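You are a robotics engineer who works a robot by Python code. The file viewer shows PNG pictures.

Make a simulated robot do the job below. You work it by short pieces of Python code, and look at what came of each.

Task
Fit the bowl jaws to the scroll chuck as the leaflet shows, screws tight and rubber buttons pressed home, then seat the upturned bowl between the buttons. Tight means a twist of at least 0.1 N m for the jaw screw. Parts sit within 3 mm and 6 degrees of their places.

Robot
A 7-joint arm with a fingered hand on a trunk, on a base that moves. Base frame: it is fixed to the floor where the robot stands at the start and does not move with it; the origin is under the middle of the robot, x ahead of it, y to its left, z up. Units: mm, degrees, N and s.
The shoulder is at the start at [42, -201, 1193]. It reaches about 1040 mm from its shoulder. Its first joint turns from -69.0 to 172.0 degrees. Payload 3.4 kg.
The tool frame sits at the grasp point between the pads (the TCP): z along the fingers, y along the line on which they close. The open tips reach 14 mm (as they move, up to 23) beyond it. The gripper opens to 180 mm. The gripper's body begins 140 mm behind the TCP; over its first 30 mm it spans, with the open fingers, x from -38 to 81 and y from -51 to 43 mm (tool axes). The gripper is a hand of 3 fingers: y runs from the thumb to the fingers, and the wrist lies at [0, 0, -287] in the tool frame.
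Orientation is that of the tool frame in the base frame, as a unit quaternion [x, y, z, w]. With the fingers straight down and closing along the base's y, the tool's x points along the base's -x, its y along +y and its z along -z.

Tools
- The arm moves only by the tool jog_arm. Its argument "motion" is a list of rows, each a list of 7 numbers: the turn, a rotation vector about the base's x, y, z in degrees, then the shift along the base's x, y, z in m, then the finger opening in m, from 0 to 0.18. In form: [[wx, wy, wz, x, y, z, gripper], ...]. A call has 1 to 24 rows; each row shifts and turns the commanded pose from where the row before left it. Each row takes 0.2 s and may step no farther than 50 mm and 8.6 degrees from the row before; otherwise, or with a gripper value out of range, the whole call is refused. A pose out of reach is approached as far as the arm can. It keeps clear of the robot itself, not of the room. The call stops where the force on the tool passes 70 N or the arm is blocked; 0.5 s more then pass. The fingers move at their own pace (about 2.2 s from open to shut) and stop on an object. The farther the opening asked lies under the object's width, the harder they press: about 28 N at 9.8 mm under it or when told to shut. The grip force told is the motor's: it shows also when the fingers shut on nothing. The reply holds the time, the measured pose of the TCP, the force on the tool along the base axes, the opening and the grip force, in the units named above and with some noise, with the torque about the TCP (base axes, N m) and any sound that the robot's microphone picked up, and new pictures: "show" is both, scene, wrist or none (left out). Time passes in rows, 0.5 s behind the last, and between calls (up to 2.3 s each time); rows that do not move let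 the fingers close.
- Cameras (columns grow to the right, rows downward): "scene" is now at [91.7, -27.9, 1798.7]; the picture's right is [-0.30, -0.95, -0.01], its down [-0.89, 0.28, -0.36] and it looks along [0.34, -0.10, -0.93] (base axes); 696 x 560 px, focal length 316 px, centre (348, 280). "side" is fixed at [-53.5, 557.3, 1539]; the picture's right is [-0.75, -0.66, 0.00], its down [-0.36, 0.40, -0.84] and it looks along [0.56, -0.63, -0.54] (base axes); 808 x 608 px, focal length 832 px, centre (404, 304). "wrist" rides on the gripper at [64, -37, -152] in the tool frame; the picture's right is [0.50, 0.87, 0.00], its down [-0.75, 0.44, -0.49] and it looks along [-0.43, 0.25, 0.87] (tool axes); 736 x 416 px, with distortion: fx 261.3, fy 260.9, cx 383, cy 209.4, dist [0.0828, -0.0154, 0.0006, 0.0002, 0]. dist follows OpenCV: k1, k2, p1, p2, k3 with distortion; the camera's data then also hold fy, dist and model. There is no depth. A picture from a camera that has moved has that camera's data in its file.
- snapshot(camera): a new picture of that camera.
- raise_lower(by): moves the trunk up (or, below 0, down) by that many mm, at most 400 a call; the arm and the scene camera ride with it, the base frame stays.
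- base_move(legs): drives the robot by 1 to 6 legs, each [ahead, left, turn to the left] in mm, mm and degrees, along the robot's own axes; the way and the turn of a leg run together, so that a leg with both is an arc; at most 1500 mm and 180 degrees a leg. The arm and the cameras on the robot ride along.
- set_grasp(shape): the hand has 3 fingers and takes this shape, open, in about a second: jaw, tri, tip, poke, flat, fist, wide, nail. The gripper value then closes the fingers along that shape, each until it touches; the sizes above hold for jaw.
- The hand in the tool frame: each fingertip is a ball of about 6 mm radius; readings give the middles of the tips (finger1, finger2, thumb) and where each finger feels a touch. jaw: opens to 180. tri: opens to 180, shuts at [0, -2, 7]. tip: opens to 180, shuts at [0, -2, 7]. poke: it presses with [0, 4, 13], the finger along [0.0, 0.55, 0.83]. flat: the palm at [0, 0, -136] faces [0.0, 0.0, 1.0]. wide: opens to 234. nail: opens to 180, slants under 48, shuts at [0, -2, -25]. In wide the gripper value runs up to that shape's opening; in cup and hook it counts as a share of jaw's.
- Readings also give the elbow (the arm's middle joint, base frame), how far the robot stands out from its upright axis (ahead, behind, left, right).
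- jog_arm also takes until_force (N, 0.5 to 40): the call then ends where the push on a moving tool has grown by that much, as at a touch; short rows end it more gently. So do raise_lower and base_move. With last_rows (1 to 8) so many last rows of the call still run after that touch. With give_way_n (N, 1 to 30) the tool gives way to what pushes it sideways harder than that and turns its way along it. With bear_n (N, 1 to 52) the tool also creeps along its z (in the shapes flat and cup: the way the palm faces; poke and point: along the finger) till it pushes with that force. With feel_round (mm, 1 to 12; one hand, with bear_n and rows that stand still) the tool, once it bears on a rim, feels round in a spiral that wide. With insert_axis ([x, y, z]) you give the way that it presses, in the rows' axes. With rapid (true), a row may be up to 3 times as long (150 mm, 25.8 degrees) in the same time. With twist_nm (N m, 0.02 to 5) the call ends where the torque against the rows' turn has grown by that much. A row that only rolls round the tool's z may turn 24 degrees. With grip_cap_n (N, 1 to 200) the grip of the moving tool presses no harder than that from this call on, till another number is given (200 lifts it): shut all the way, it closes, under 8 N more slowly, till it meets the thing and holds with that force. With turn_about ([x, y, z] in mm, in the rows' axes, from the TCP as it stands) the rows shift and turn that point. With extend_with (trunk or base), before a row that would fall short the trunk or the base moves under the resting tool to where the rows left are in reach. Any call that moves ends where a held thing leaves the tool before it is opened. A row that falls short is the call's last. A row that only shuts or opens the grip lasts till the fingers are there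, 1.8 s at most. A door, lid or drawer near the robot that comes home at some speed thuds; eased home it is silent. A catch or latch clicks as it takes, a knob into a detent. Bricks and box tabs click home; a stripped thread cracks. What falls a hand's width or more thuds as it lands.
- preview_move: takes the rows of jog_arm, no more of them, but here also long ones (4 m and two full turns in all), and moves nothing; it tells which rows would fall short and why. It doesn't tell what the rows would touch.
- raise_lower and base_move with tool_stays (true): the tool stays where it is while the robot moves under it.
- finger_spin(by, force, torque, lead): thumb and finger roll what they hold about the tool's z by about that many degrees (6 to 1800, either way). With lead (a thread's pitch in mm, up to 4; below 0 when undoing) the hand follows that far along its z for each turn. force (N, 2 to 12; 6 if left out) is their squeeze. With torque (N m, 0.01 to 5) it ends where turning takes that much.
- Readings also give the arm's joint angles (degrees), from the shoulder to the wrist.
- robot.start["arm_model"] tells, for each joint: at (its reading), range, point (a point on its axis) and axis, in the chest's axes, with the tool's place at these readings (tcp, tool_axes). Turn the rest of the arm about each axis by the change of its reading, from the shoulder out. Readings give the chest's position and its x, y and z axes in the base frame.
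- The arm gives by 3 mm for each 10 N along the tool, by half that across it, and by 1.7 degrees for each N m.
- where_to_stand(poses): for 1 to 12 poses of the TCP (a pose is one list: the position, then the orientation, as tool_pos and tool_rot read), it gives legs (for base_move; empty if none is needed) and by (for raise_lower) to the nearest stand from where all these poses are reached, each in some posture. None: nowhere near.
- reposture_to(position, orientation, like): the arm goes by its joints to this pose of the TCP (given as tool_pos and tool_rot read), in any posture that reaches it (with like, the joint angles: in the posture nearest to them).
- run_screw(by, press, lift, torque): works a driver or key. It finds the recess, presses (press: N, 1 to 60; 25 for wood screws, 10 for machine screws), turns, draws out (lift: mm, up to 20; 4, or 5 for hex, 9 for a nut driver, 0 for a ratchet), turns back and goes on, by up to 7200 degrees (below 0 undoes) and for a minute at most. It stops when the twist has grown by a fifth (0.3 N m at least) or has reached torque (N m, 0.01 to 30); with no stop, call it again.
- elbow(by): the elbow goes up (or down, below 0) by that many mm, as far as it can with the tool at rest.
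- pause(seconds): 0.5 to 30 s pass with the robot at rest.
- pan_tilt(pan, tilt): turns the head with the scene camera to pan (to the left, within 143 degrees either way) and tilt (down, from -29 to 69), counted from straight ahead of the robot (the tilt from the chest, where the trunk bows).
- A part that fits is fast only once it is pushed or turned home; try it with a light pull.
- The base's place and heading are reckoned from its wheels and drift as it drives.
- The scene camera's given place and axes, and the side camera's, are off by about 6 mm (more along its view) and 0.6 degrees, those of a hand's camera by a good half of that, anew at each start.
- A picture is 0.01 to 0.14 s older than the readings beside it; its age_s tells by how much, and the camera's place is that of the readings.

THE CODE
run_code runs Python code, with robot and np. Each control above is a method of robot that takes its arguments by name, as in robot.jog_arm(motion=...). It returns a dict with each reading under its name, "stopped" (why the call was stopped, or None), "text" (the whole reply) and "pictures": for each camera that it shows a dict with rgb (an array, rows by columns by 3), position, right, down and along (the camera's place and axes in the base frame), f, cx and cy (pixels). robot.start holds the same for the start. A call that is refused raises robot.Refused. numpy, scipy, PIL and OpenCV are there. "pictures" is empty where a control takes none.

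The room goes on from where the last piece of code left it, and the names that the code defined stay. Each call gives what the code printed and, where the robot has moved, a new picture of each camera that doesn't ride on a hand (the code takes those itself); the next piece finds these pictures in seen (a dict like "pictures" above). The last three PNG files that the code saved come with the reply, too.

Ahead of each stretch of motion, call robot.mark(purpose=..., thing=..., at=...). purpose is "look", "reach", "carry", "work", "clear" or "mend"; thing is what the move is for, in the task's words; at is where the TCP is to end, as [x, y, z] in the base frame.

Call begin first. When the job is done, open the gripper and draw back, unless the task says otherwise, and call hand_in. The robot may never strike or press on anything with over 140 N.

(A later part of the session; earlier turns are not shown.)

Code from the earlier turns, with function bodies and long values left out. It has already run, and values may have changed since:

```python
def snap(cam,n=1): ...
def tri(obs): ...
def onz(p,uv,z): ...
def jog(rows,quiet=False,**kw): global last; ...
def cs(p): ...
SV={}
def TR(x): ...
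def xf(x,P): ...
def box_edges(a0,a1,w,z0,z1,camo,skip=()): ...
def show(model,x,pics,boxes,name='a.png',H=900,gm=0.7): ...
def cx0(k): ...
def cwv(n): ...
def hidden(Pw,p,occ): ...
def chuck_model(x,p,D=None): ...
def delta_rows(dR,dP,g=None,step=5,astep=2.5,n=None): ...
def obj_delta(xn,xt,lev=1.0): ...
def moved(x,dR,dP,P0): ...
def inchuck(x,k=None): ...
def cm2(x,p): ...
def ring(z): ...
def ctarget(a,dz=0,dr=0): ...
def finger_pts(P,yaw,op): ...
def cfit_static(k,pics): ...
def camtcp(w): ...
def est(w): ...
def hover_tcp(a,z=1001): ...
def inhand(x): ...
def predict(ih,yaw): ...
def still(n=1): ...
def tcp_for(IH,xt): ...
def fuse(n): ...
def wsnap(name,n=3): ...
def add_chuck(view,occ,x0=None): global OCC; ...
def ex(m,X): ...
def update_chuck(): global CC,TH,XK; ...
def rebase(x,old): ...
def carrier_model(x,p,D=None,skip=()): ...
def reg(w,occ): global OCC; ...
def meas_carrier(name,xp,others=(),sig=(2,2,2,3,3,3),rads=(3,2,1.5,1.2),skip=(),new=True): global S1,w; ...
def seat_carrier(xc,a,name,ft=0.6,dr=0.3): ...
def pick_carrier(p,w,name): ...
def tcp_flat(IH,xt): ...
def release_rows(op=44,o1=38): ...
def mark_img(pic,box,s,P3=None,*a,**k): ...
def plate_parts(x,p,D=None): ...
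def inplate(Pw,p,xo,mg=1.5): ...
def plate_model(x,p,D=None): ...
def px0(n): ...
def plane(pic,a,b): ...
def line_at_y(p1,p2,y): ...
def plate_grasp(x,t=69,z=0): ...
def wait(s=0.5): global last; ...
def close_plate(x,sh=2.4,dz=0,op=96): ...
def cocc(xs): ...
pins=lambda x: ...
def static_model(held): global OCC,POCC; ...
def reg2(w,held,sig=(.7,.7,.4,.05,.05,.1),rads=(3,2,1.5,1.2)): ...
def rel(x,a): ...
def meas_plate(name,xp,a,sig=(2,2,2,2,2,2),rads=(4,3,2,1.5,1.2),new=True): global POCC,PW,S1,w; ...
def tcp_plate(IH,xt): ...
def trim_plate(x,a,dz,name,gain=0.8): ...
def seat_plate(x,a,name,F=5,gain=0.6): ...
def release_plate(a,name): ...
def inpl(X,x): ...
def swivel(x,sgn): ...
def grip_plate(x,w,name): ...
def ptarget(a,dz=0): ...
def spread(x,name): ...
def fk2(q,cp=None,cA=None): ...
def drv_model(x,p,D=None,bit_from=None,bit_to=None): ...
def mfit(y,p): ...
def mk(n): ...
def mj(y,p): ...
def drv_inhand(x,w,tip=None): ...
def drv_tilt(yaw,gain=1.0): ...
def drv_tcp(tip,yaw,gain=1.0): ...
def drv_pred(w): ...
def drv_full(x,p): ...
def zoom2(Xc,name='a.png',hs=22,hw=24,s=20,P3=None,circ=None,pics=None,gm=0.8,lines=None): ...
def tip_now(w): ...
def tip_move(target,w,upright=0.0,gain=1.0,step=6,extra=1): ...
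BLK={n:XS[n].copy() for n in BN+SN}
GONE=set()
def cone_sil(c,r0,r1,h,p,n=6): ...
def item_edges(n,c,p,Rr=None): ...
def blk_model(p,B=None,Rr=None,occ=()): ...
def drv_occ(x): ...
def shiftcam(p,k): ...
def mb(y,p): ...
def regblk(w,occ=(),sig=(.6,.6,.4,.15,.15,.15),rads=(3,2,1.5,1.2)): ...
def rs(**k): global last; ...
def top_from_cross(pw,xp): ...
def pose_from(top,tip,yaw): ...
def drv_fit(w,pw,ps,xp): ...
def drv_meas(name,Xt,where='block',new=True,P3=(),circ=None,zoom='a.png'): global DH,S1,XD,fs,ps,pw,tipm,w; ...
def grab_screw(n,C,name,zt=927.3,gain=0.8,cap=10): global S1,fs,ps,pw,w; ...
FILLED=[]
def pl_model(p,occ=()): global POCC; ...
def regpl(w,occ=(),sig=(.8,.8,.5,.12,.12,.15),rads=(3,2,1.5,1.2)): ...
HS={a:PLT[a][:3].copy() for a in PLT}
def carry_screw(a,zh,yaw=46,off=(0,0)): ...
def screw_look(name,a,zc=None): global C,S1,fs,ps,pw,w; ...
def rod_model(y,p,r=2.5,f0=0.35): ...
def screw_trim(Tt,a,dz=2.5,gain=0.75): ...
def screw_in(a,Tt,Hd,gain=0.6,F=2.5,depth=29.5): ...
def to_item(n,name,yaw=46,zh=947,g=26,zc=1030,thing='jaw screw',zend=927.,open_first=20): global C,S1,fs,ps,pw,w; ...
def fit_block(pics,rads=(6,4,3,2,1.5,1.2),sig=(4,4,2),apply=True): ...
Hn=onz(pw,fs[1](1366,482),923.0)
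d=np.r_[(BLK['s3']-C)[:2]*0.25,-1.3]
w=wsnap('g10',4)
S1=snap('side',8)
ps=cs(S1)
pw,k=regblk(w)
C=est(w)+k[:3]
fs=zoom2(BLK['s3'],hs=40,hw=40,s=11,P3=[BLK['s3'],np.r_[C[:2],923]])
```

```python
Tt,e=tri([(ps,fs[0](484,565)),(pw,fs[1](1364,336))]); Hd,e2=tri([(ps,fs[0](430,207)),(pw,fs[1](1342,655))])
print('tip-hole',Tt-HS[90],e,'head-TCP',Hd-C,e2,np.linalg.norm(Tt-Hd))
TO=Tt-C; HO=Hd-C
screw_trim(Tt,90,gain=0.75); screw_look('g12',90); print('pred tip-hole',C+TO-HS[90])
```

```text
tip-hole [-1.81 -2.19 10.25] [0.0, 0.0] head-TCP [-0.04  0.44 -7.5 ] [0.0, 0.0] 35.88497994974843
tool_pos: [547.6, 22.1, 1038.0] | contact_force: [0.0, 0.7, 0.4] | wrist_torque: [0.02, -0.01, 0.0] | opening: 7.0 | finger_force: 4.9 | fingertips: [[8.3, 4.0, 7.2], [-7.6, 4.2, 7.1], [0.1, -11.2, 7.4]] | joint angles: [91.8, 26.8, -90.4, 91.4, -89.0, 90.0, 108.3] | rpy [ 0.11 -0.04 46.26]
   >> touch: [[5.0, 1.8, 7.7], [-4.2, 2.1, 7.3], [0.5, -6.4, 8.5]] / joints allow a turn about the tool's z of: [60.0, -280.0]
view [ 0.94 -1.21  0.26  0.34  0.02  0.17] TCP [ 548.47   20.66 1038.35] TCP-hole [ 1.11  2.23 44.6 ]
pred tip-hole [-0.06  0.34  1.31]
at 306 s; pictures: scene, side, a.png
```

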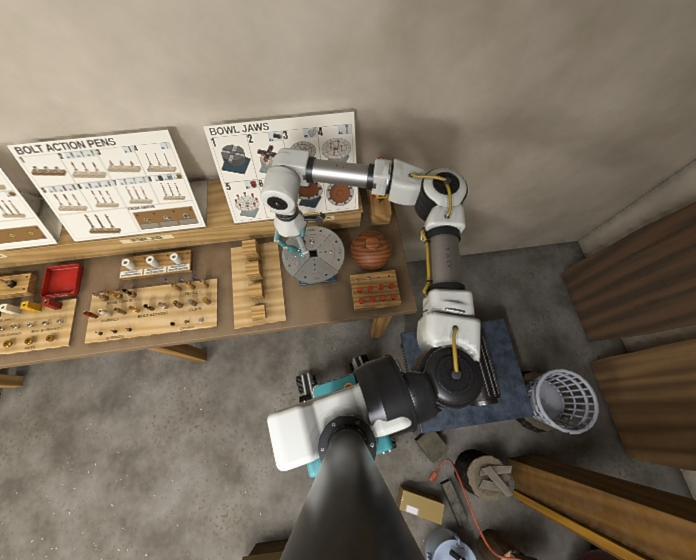

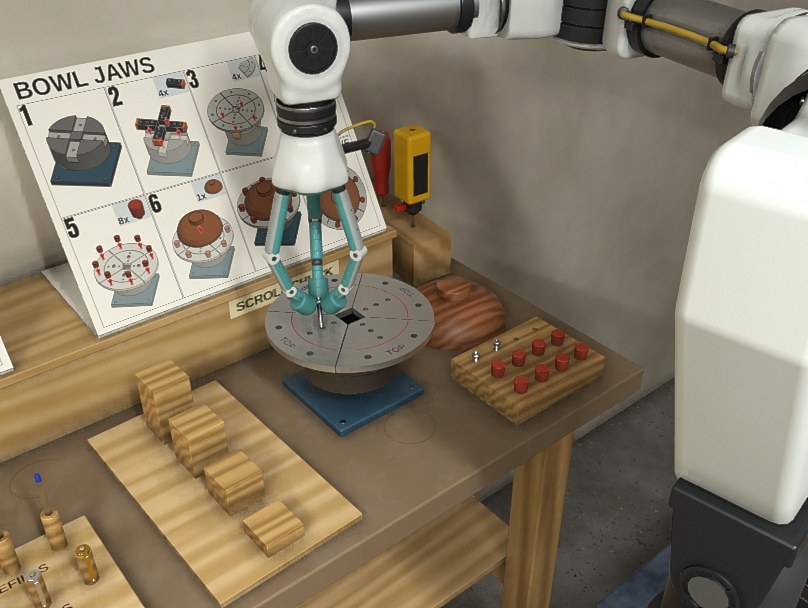

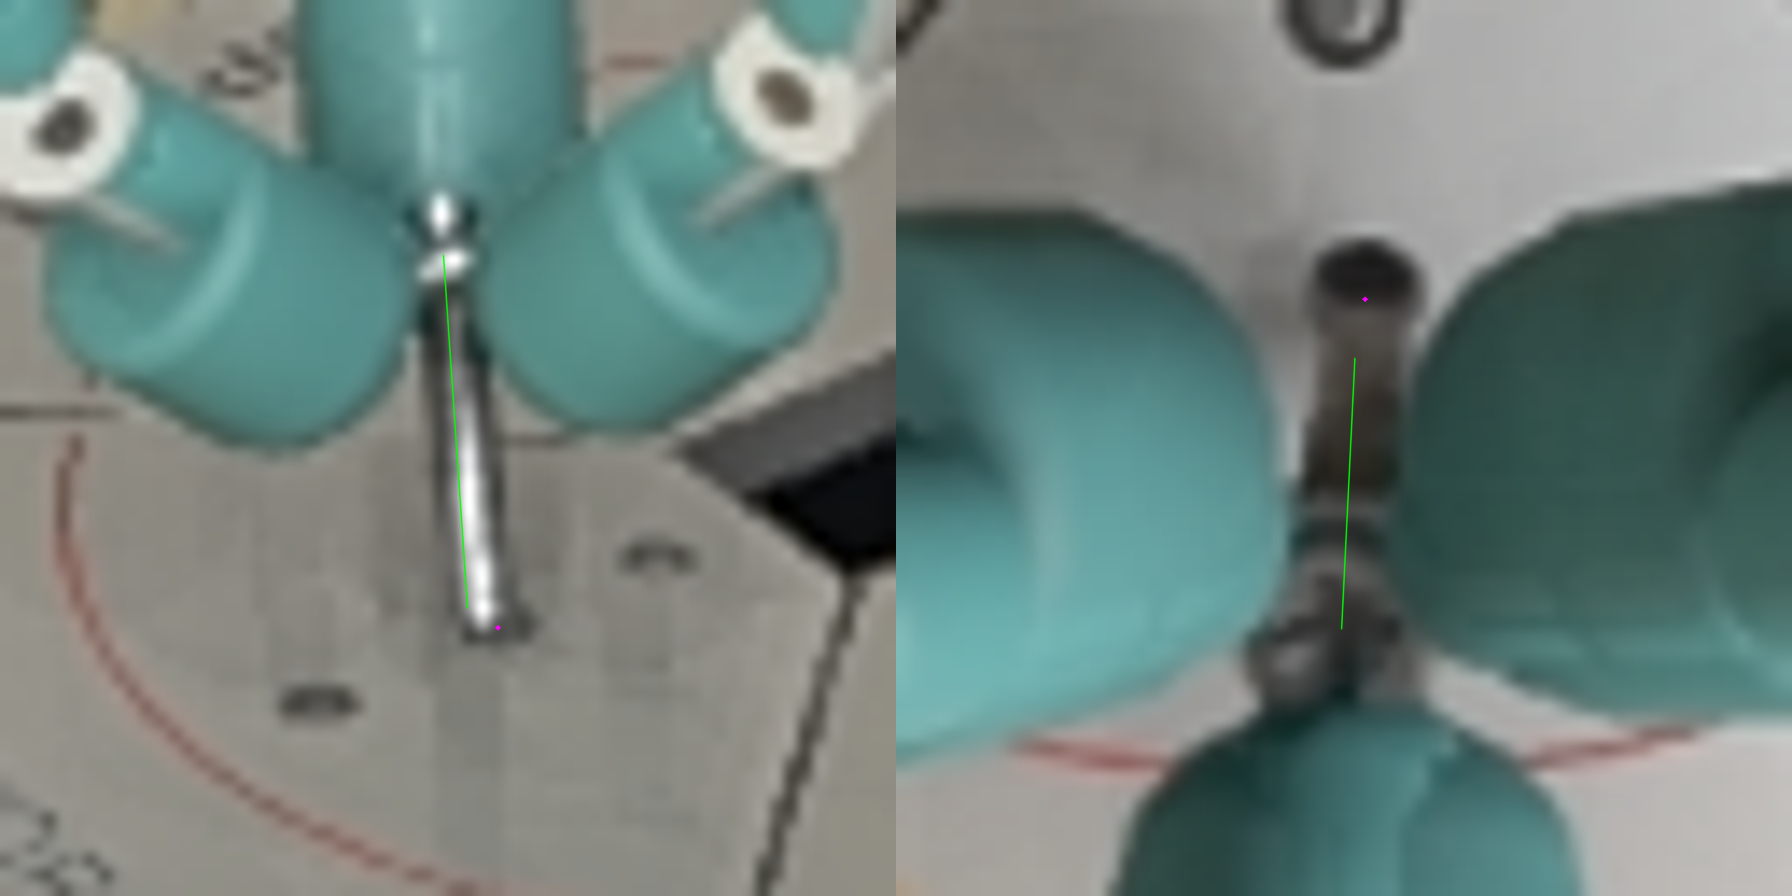

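```python
Tt,e=tri([(ps,fs[0](481,615)),(pw,fs[1](1360,345))]); Hd,e2=tri([(ps,fs[0](443,248)),(pw,fs[1](1342,635))])
print('tip-hole',Tt-HS[90],e,'head-TCP',Hd-C,e2,np.linalg.norm(Tt-Hd))
TO=Tt-C; HO=Hd-C
d=(HS[90]-Tt)*0.65
jog([[0,0,0,float(d[0]/1000),float(d[1]/1000),0,0]]+still(2)); screw_look('g13',90); print('pred tip-hole',C+TO-HS[90])
```

```text
tip-hole [0.52 1.63 1.99] [0.2, 0.2] head-TCP [-0.02  0.   -6.33] [0.0, 0.0] 36.29222841535226
tool_pos: [547.0, 21.5, 1037.5] | contact_force: [-0.6, -0.7, -0.7] | wrist_torque: [-0.01, 0.01, -0.02] | opening: 7.0 | finger_force: 4.5 | fingertips: [[8.3, 4.0, 7.2], [-7.6, 4.2, 7.1], [0.1, -11.2, 7.4]] | joint angles: [91.8, 26.9, -90.4, 91.4, -89.1, 90.0, 108.2] | rpy [ 0.11 -0.04 46.26]
   >> mean force: [0.01, 0.22, -0.17] / touch: [[5.5, 2.2, 8.5], [-4.0, 2.6, 7.8], [0.2, -6.0, 7.3]] / joints allow a turn about the tool's z of: [60.0, -280.0]
view [ 0.95 -1.42  0.3   0.25  0.05  0.12] TCP [ 548.26   19.91 1038.08] TCP-hole [ 0.9   1.48 44.33]
pred tip-hole [0.31 0.88 1.72]
at 307 s; pictures: scene, side, a.png
```

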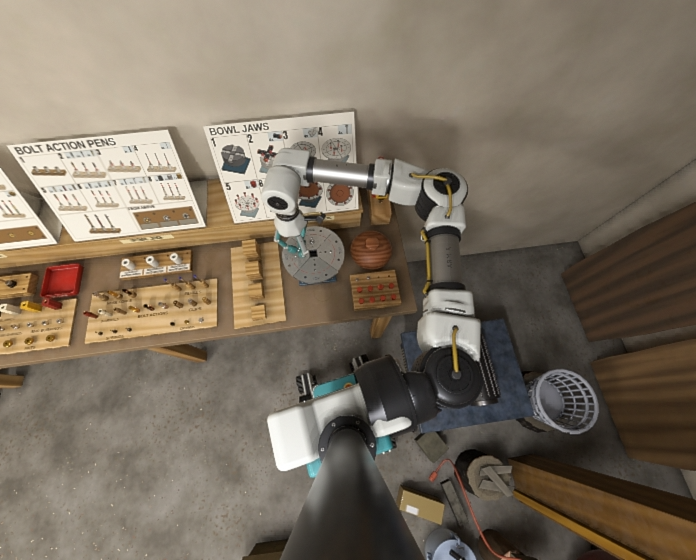

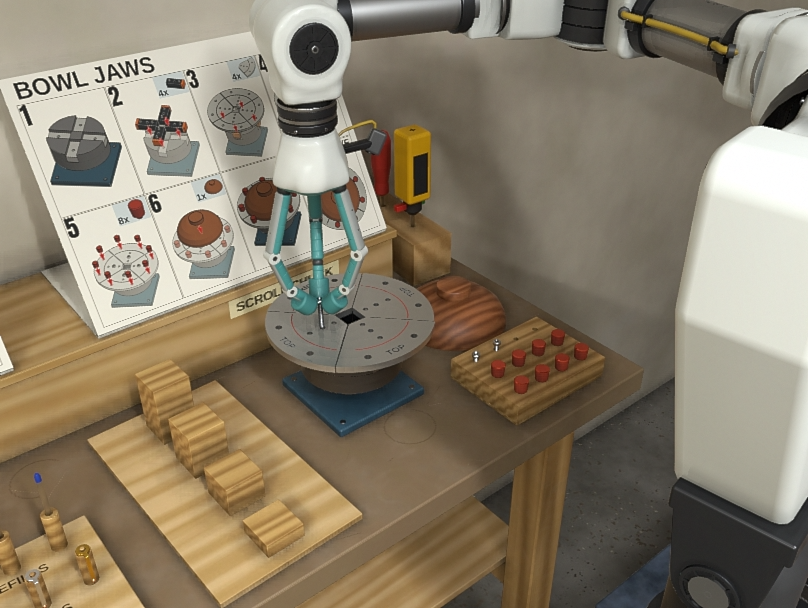

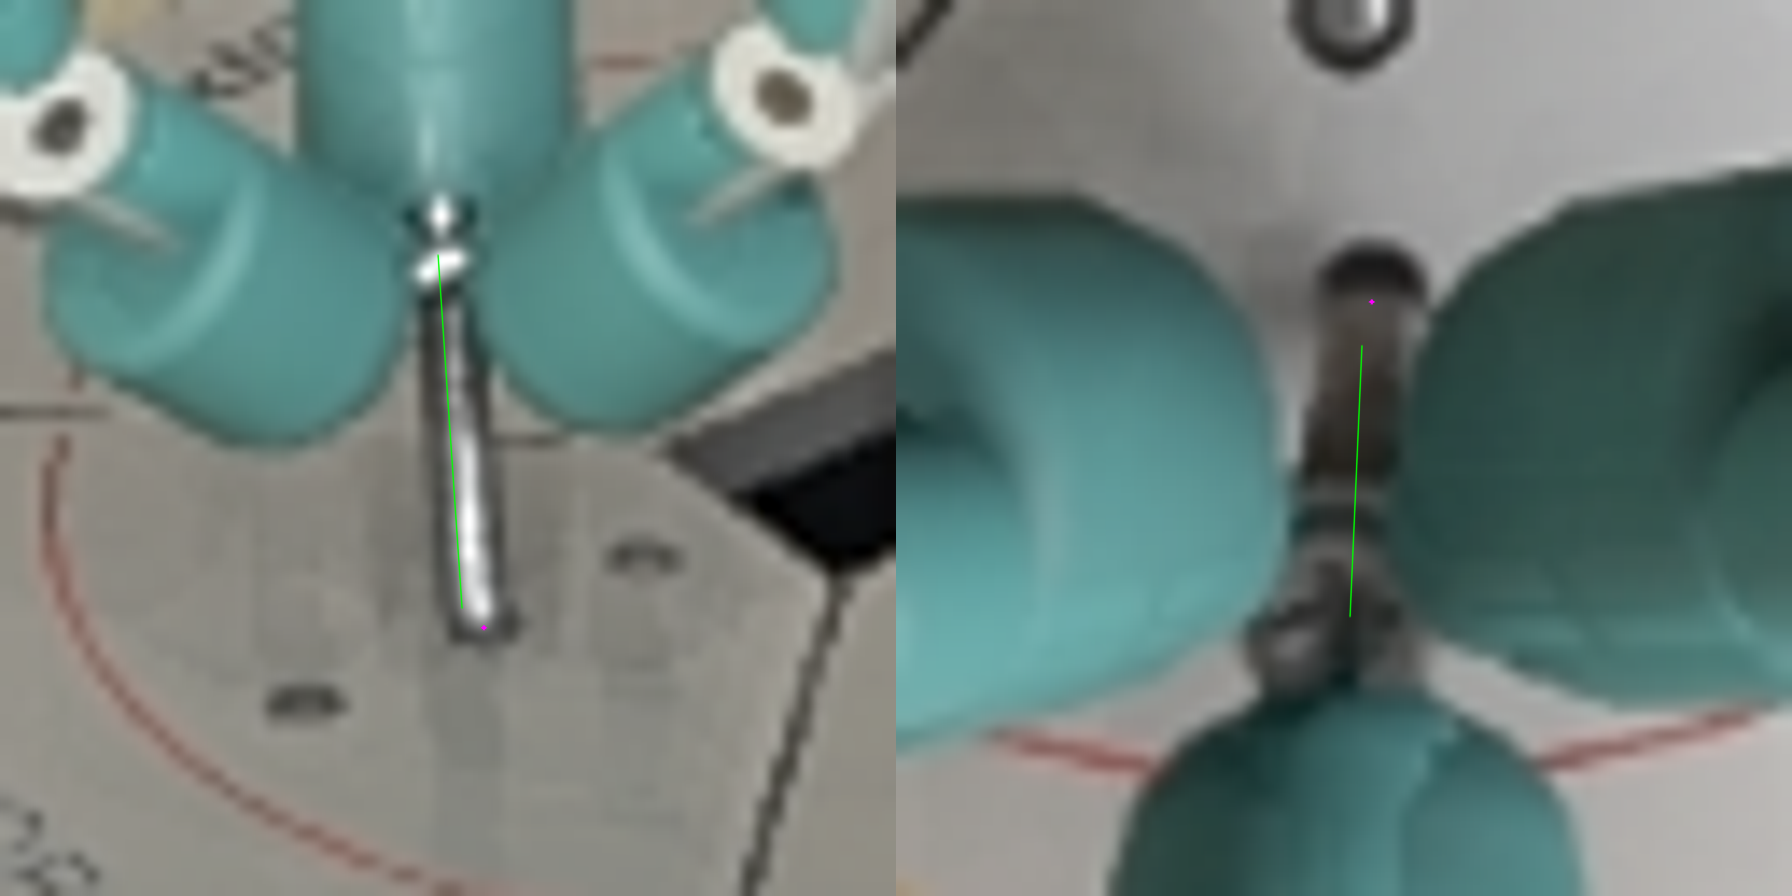

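```python
Tt,e=tri([(ps,fs[0](478,615)),(pw,fs[1](1361,330))]); print(Tt-HS[90],e)
screw_in(90,Tt,C+HO,gain=0.9,F=2.0,depth=26); screw_look('g14',90,1000)
```

```text
[0.49 0.62 1.53] [0.4, 0.4]
tool_pos: [546.2, 20.2, 1011.9] | contact_force: [0.0, 0.1, -0.8] | wrist_torque: [0.05, -0.02, -0.01] | opening: 6.1 | finger_force: 4.4 | fingertips: [[8.3, 4.0, 7.2], [-7.6, 4.2, 7.1], [0.3, -9.5, 7.1]] | joint angles: [89.7, 27.2, -91.5, 91.8, -90.9, 88.1, 108.3] | rpy [ 0.11 -0.04 46.26]
   >> touch: [[4.4, 1.4, 7.6], [-3.9, 1.6, 8.1], [-0.1, -5.3, 8.0]] / joints allow a turn about the tool's z of: [60.0, -280.0]
view [ 0.77 -1.22  0.3   0.27  0.04  0.02] TCP [ 546.99   18.54 1012.19] TCP-hole [-0.37  0.11 18.43]
at 310 s; pictures: scene, side, a.png
```

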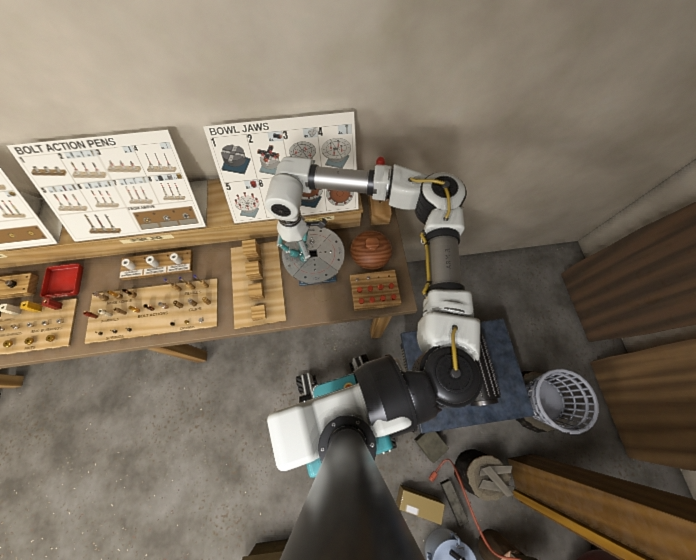

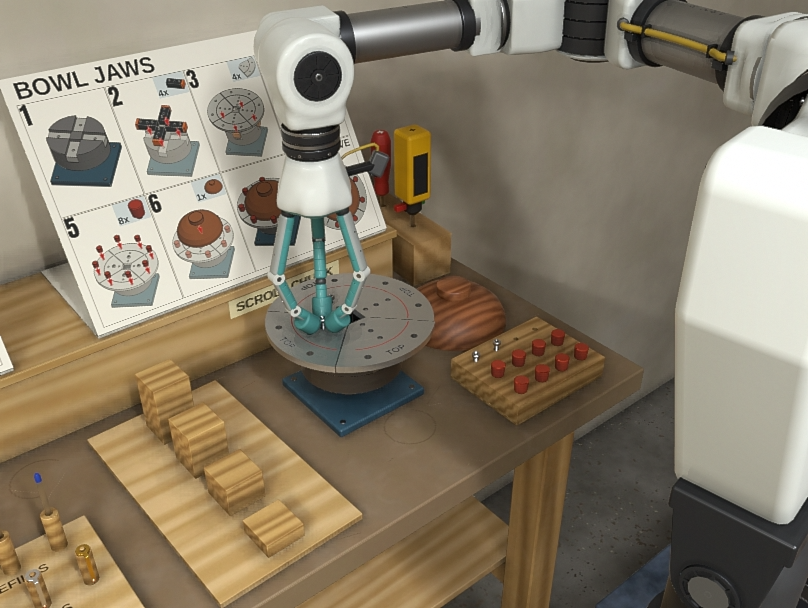

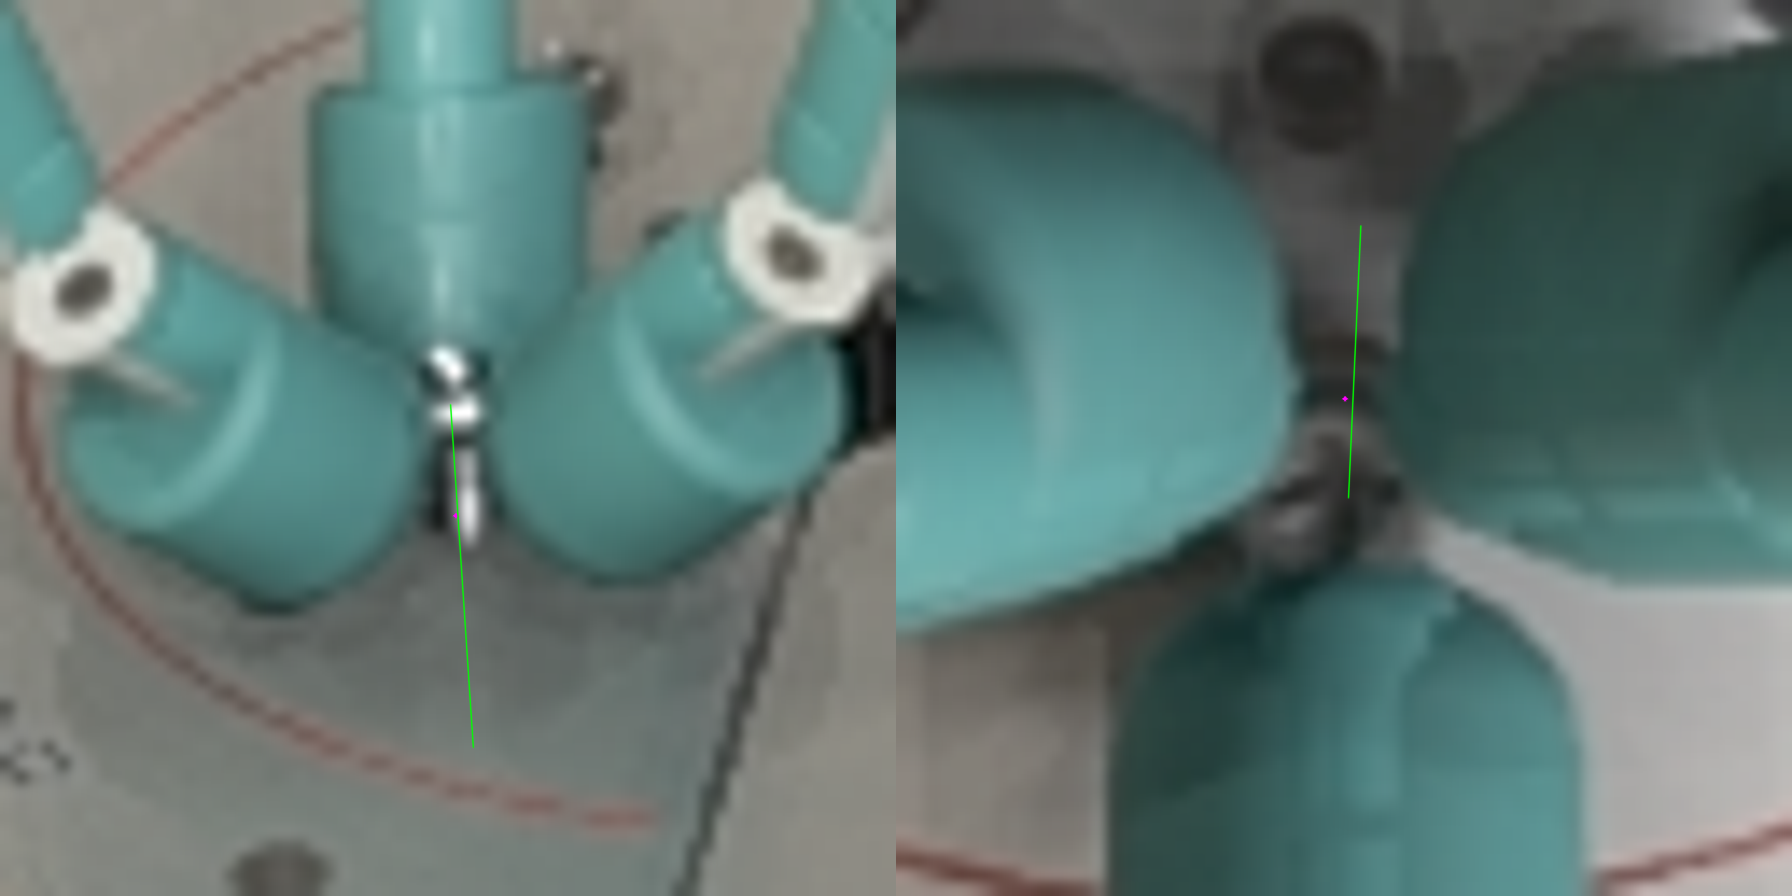

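```python
jog([[0,0,0,0,0,-0.002,0]],quiet=True)
FILLED.append((HS[90],6,11))
BLK['s1']=BLK['s2']+(BLK['s2']-BLK['s3'])
to_item('s2','g15')
mark_img(ps,(290,270,410,360),10,None,'b.png',gamma=.9);
```

```text
tool_pos: [432.7, -177.6, 946.8] | contact_force: [-1.2, 0.3, 0.1] | wrist_torque: [0.01, -0.01, 0.02] | opening: 25.5 | finger_force: 0.2 | fingertips: [[17.2, 10.4, 7.1], [-16.8, 9.6, 7.2], [0.2, -18.2, 7.9]] | joint angles: [80.8, 61.2, -93.0, 118.2, -99.5, 82.2, 102.0] | rpy [ 0.26  0.02 45.8 ]
   >> joints allow a turn about the tool's z of: [70.0, -270.0]
[-0.11  0.09  0.29  0.08  0.03 -0.12] [ 432.96 -177.02  947.34] [-1.03  0.17 24.34]
at 316 s; pictures: scene, side, a.png, b.png
```

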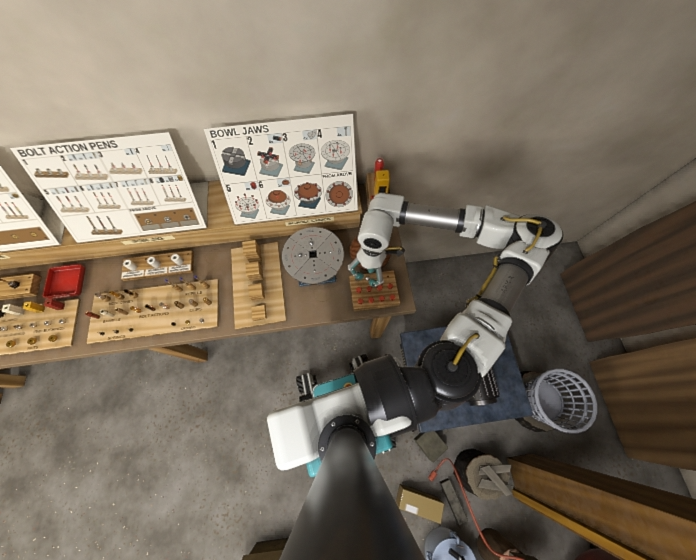

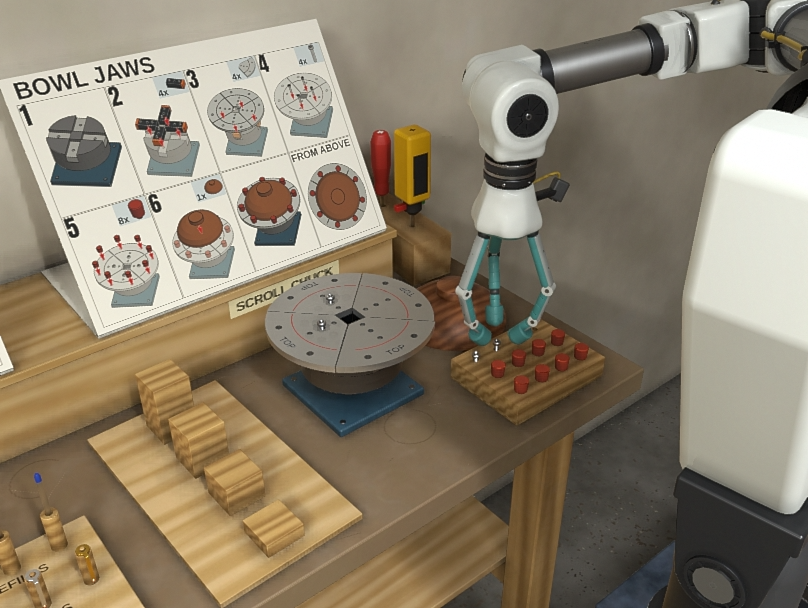

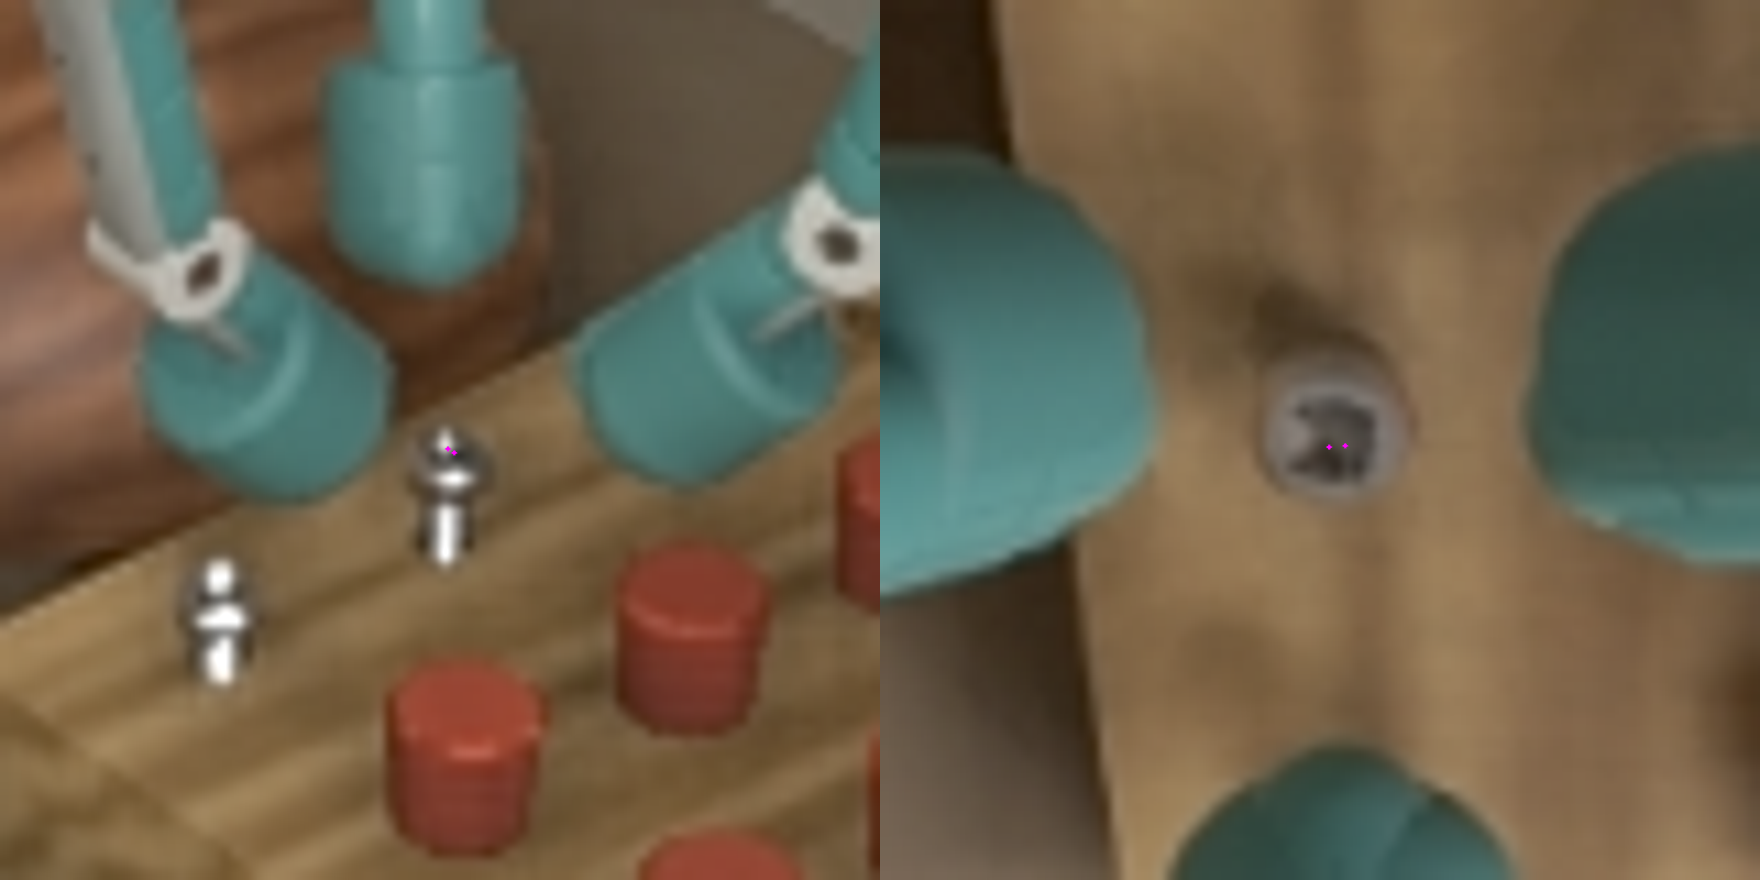

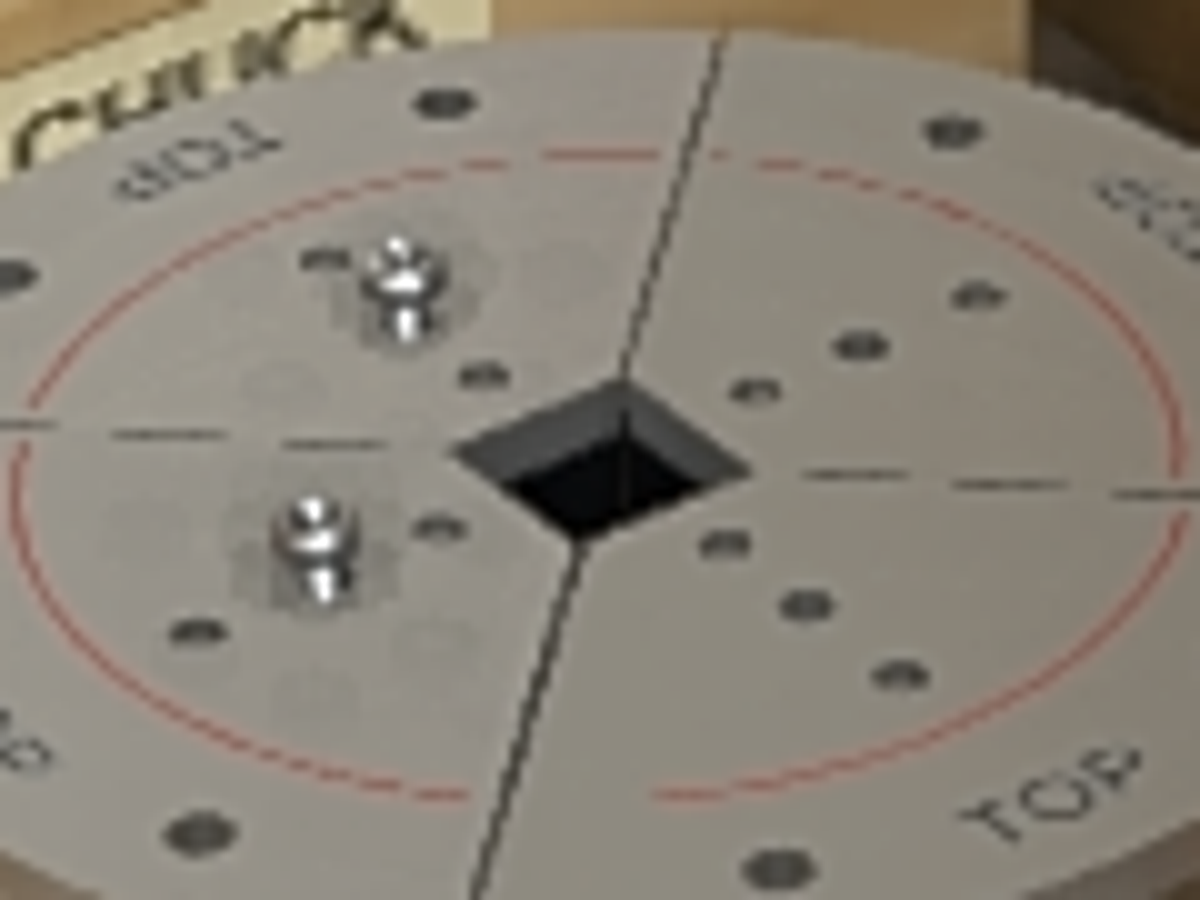

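```python
Hn=onz(pw,fs[1](1334,438),923.0); BLK['s2']=Hn; print(Hn-C)
grab_screw('s2',C,'g16',zt=926.8,gain=0.6,cap=4.5)
```

```text
[  0.57  -0.71 -24.34]
tool_pos: [433.8, -176.7, 927.8] | contact_force: [-0.4, -0.4, 0.5] | wrist_torque: [0.04, -0.03, -0.02] | opening: 17.2 | finger_force: 0.1 | fingertips: [[13.6, 8.3, 7.5], [-13.5, 6.9, 7.3], [0.2, -15.8, 7.1]] | joint angles: [78.8, 60.7, -93.7, 117.2, -101.4, 80.5, 101.9] | rpy [ 0.26  0.02 45.8 ]
   >> joints allow a turn about the tool's z of: [70.0, -270.0]
tool_pos: [433.7, -176.7, 927.9] | contact_force: [0.8, 0.0, 0.2] | wrist_torque: [-0.01, 0.01, -0.02] | opening: 7.4 | finger_force: 4.6 | fingertips: [[8.2, 4.8, 7.6], [-7.7, 4.6, 6.6], [0.1, -11.3, 6.9]] | joint angles: [78.8, 60.7, -93.7, 117.2, -101.5, 80.5, 101.9] | rpy [ 0.26  0.02 45.8 ]
   >> mean force: [-0.15, 0.07, -0.05] / touch: [[4.7, 2.2, 8.1], [-4.4, 1.4, 7.6], [0.3, -5.8, 6.6]] / joints allow a turn about the tool's z of: [70.0, -270.0]
[ 0.23  0.33 -0.03 -0.   -0.04  0.02] [ 434.07 -176.2   927.94]
at 318 s; pictures: scene, side, a.png
```

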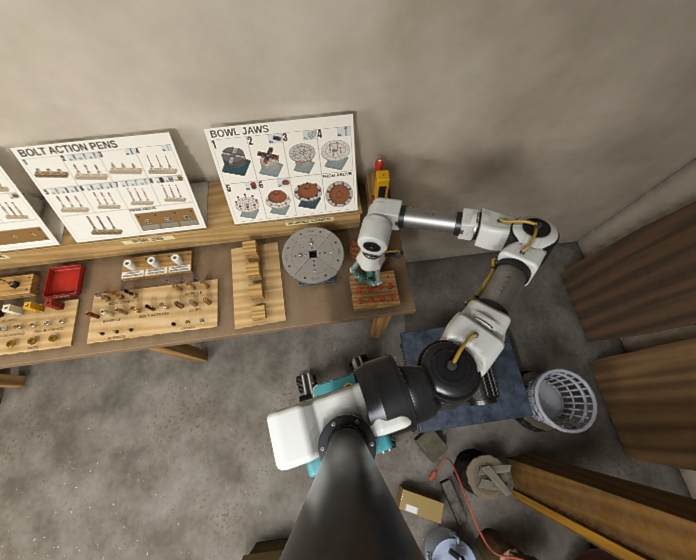

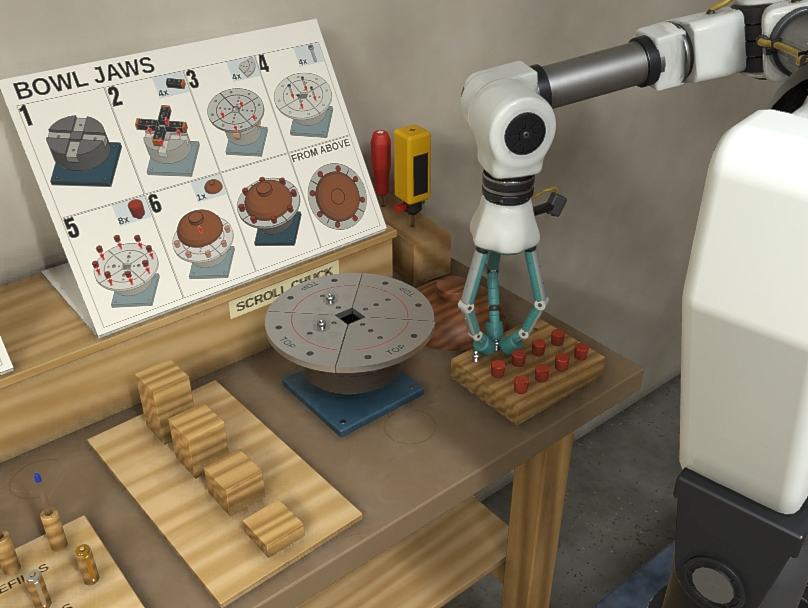

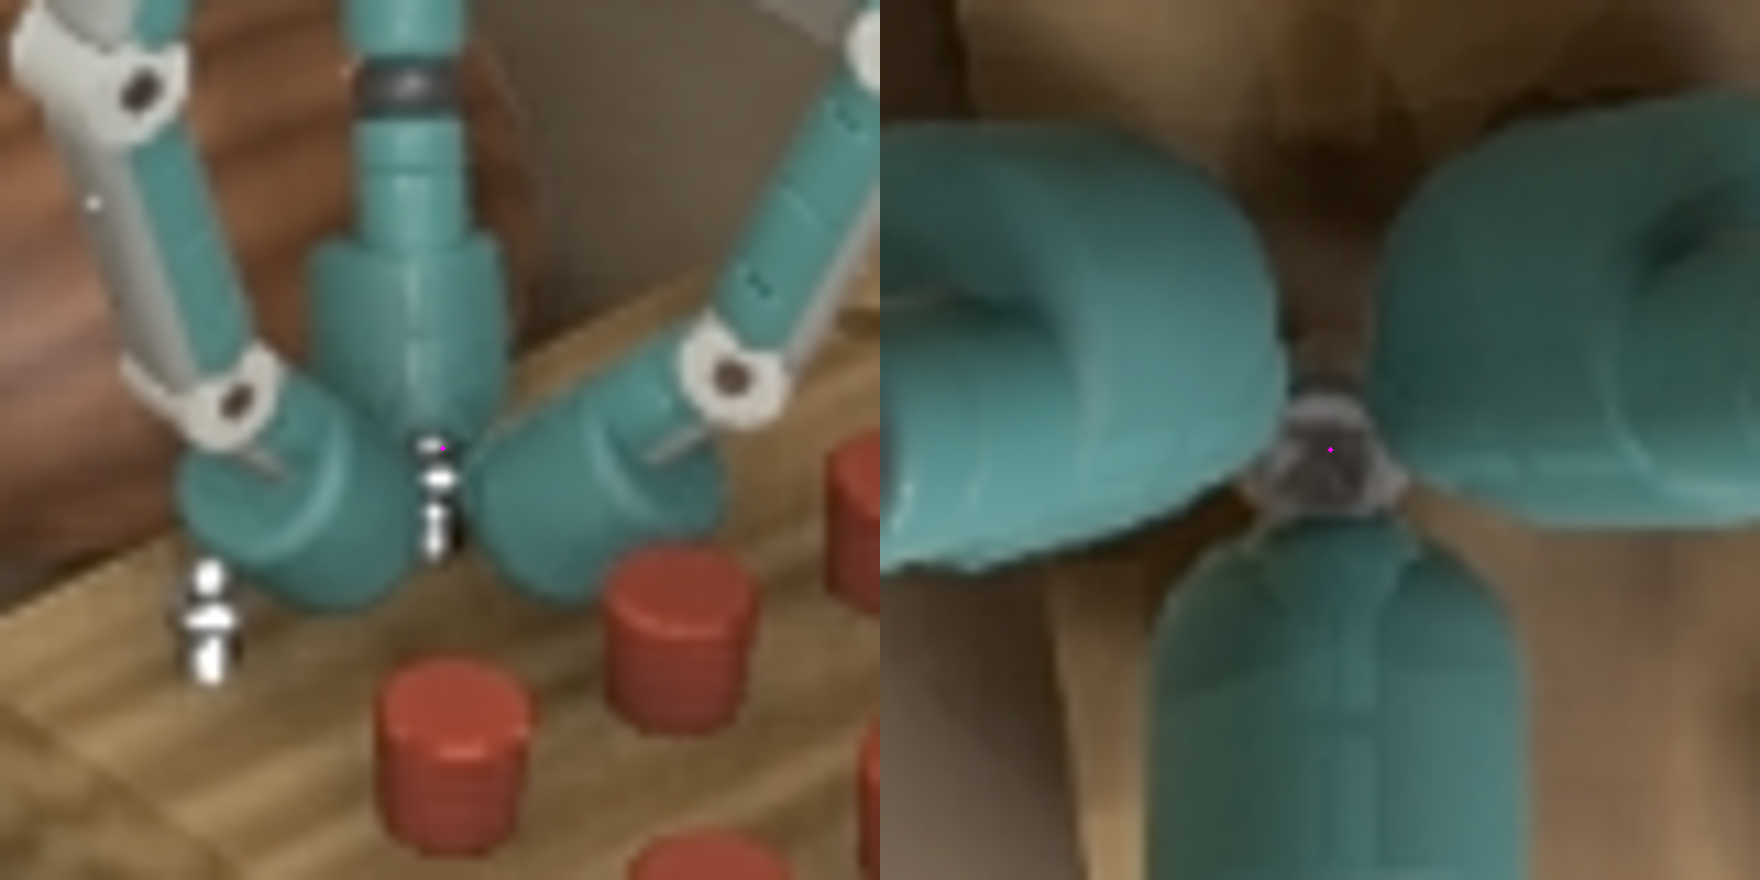

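```python
GONE.add('s2'); carry_screw(270,1044); screw_look('g17',270)
```

```text
tool_pos: [536.3, -60.2, 1044.4] | contact_force: [0.1, 0.5, 0.5] | wrist_torque: [0.02, -0.05, 0.0] | opening: 8.0 | finger_force: 4.4 | fingertips: [[8.0, 4.1, 7.4], [-9.5, 4.3, 6.8], [0.1, -11.3, 6.9]] | joint angles: [89.7, 38.4, -87.8, 98.6, -90.5, 91.9, 103.8] | rpy [-0.11  0.05 46.31]
   >> mean force: [0.18, 0.41, 0.13] / touch: [[3.1, 2.7, 8.0], [-4.7, 2.3, 7.2], [0.3, -5.7, 7.7]] / joints allow a turn about the tool's z of: [70.0, -270.0]
view [ 0.64 -0.32 -0.08  0.19  0.21  0.09] TCP [ 537.22  -60.42 1044.26] TCP-hole [ 3.12 -1.15 50.74]
at 322 s; pictures: scene, side, a.png
```

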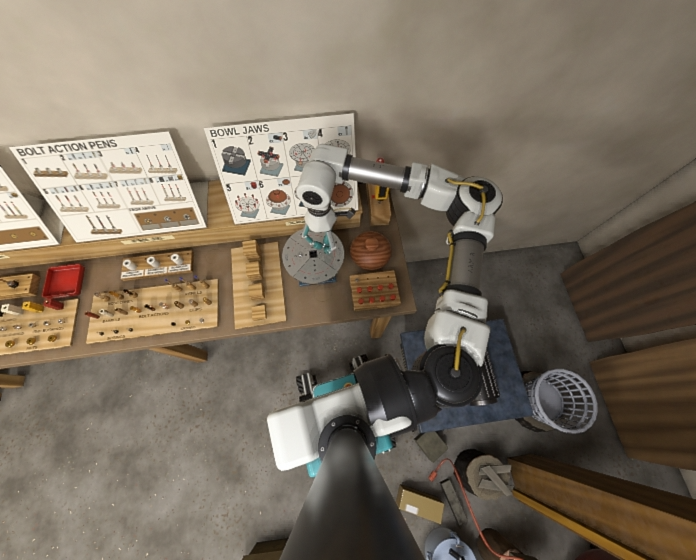

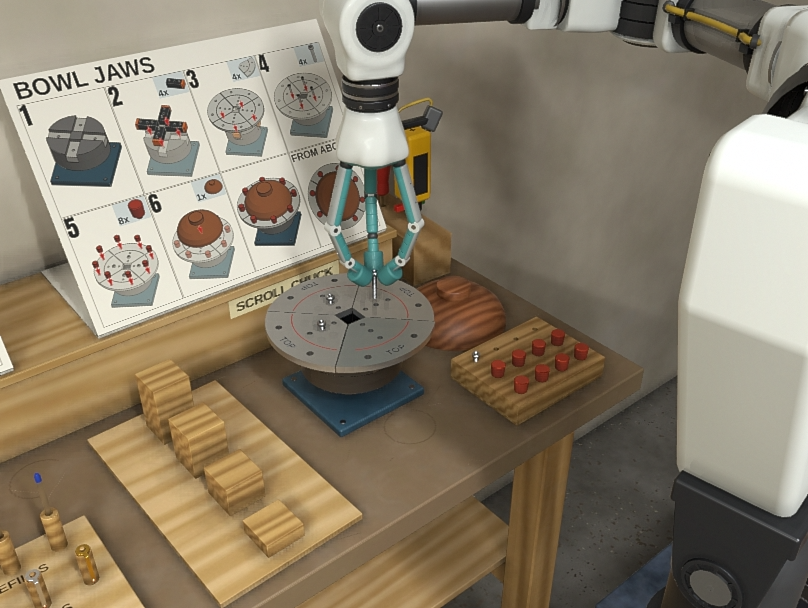

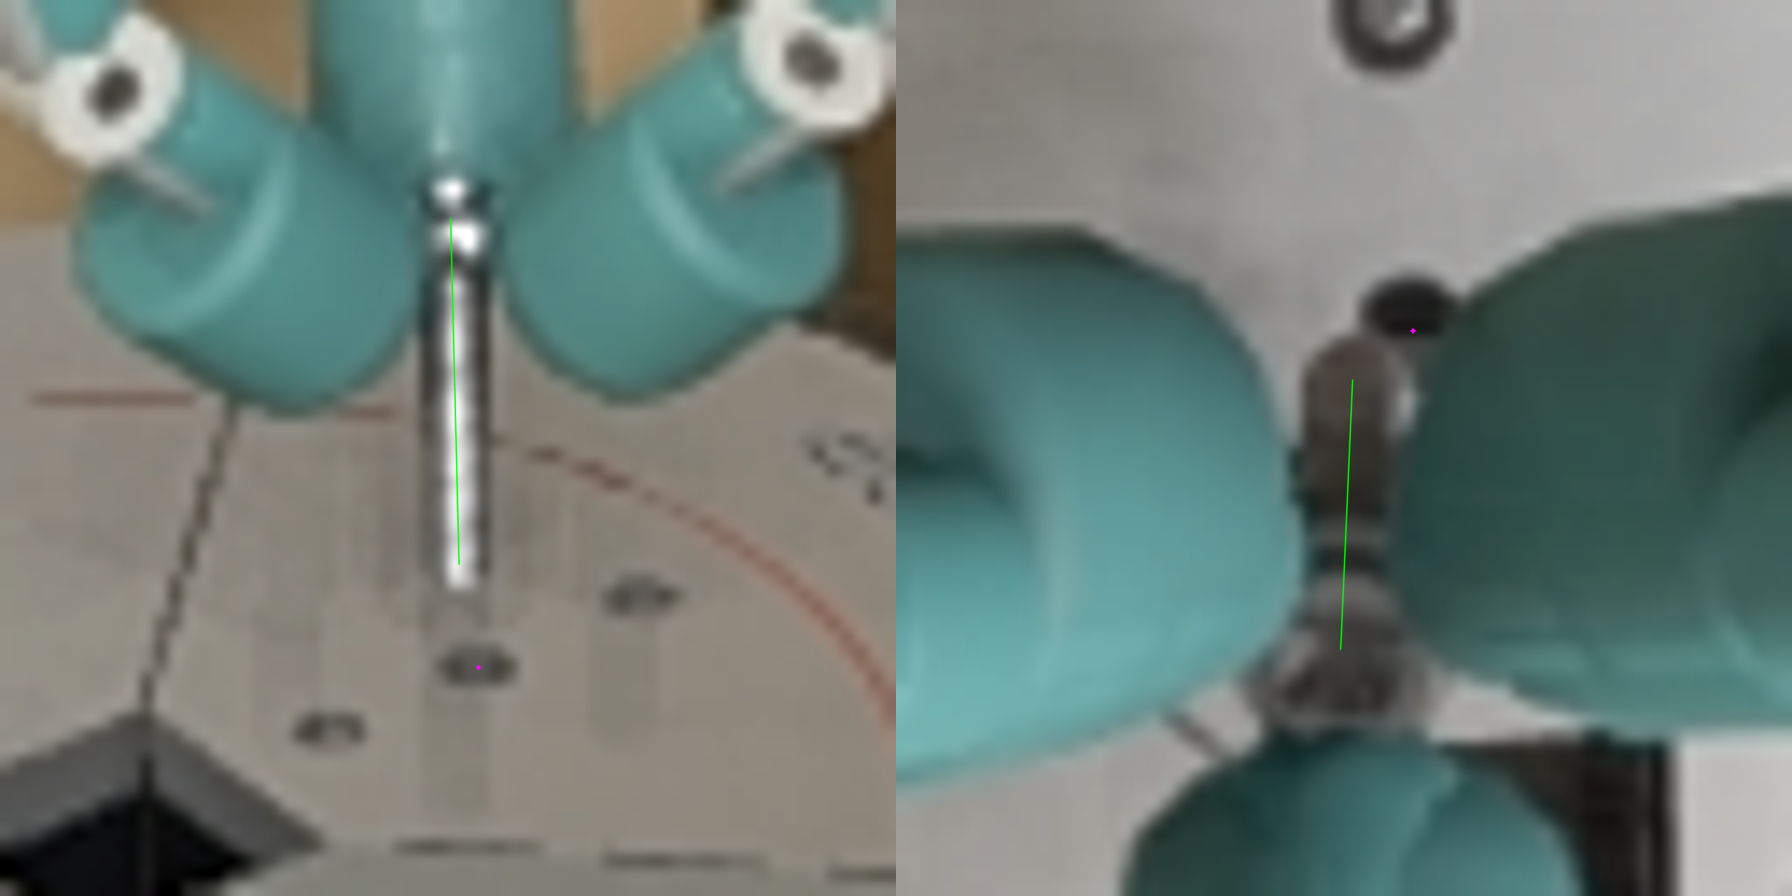

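```python
Tt,e=tri([(ps,fs[0](458,580)),(pw,fs[1](1350,377))]); Hd,e2=tri([(ps,fs[0](455,222)),(pw,fs[1](1342,660))])
print('tip-hole',Tt-HS[270],e,'head-TCP',Hd-C,e2,np.linalg.norm(Tt-Hd))
TO=Tt-C; HO=Hd-C
screw_trim(Tt,270,dz=3.5,gain=0.72); screw_look('g18',270); print('pred tip-hole',C+TO-HS[270])
```

```text
tip-hole [ 3.26 -0.9   7.28] [0.2, 0.2] head-TCP [-0.26  0.28 -7.  ] [0.4, 0.4] 36.462045889351735
tool_pos: [531.3, -58.5, 1040.8] | contact_force: [-0.4, 0.4, 0.2] | wrist_torque: [0.0, -0.01, 0.01] | opening: 7.3 | finger_force: 4.5 | fingertips: [[8.0, 4.1, 7.4], [-9.5, 4.2, 7.1], [-0.1, -9.5, 6.3]] | joint angles: [89.3, 38.5, -87.9, 99.3, -90.9, 91.5, 104.5] | rpy [-0.05 -0.11 46.31]
   >> touch: [[4.0, 3.6, 9.0], [-5.3, 3.4, 7.9], [-0.2, -5.0, 6.8]] / joints allow a turn about the tool's z of: [60.0, -270.0]
view [ 1.96 -0.73 -1.06  0.2   0.23  0.18] TCP [ 533.57  -59.12 1039.73] TCP-hole [-0.53  0.15 46.21]
pred tip-hole [-0.4   0.4   2.75]
at 323 s; pictures: scene, side, a.png
```

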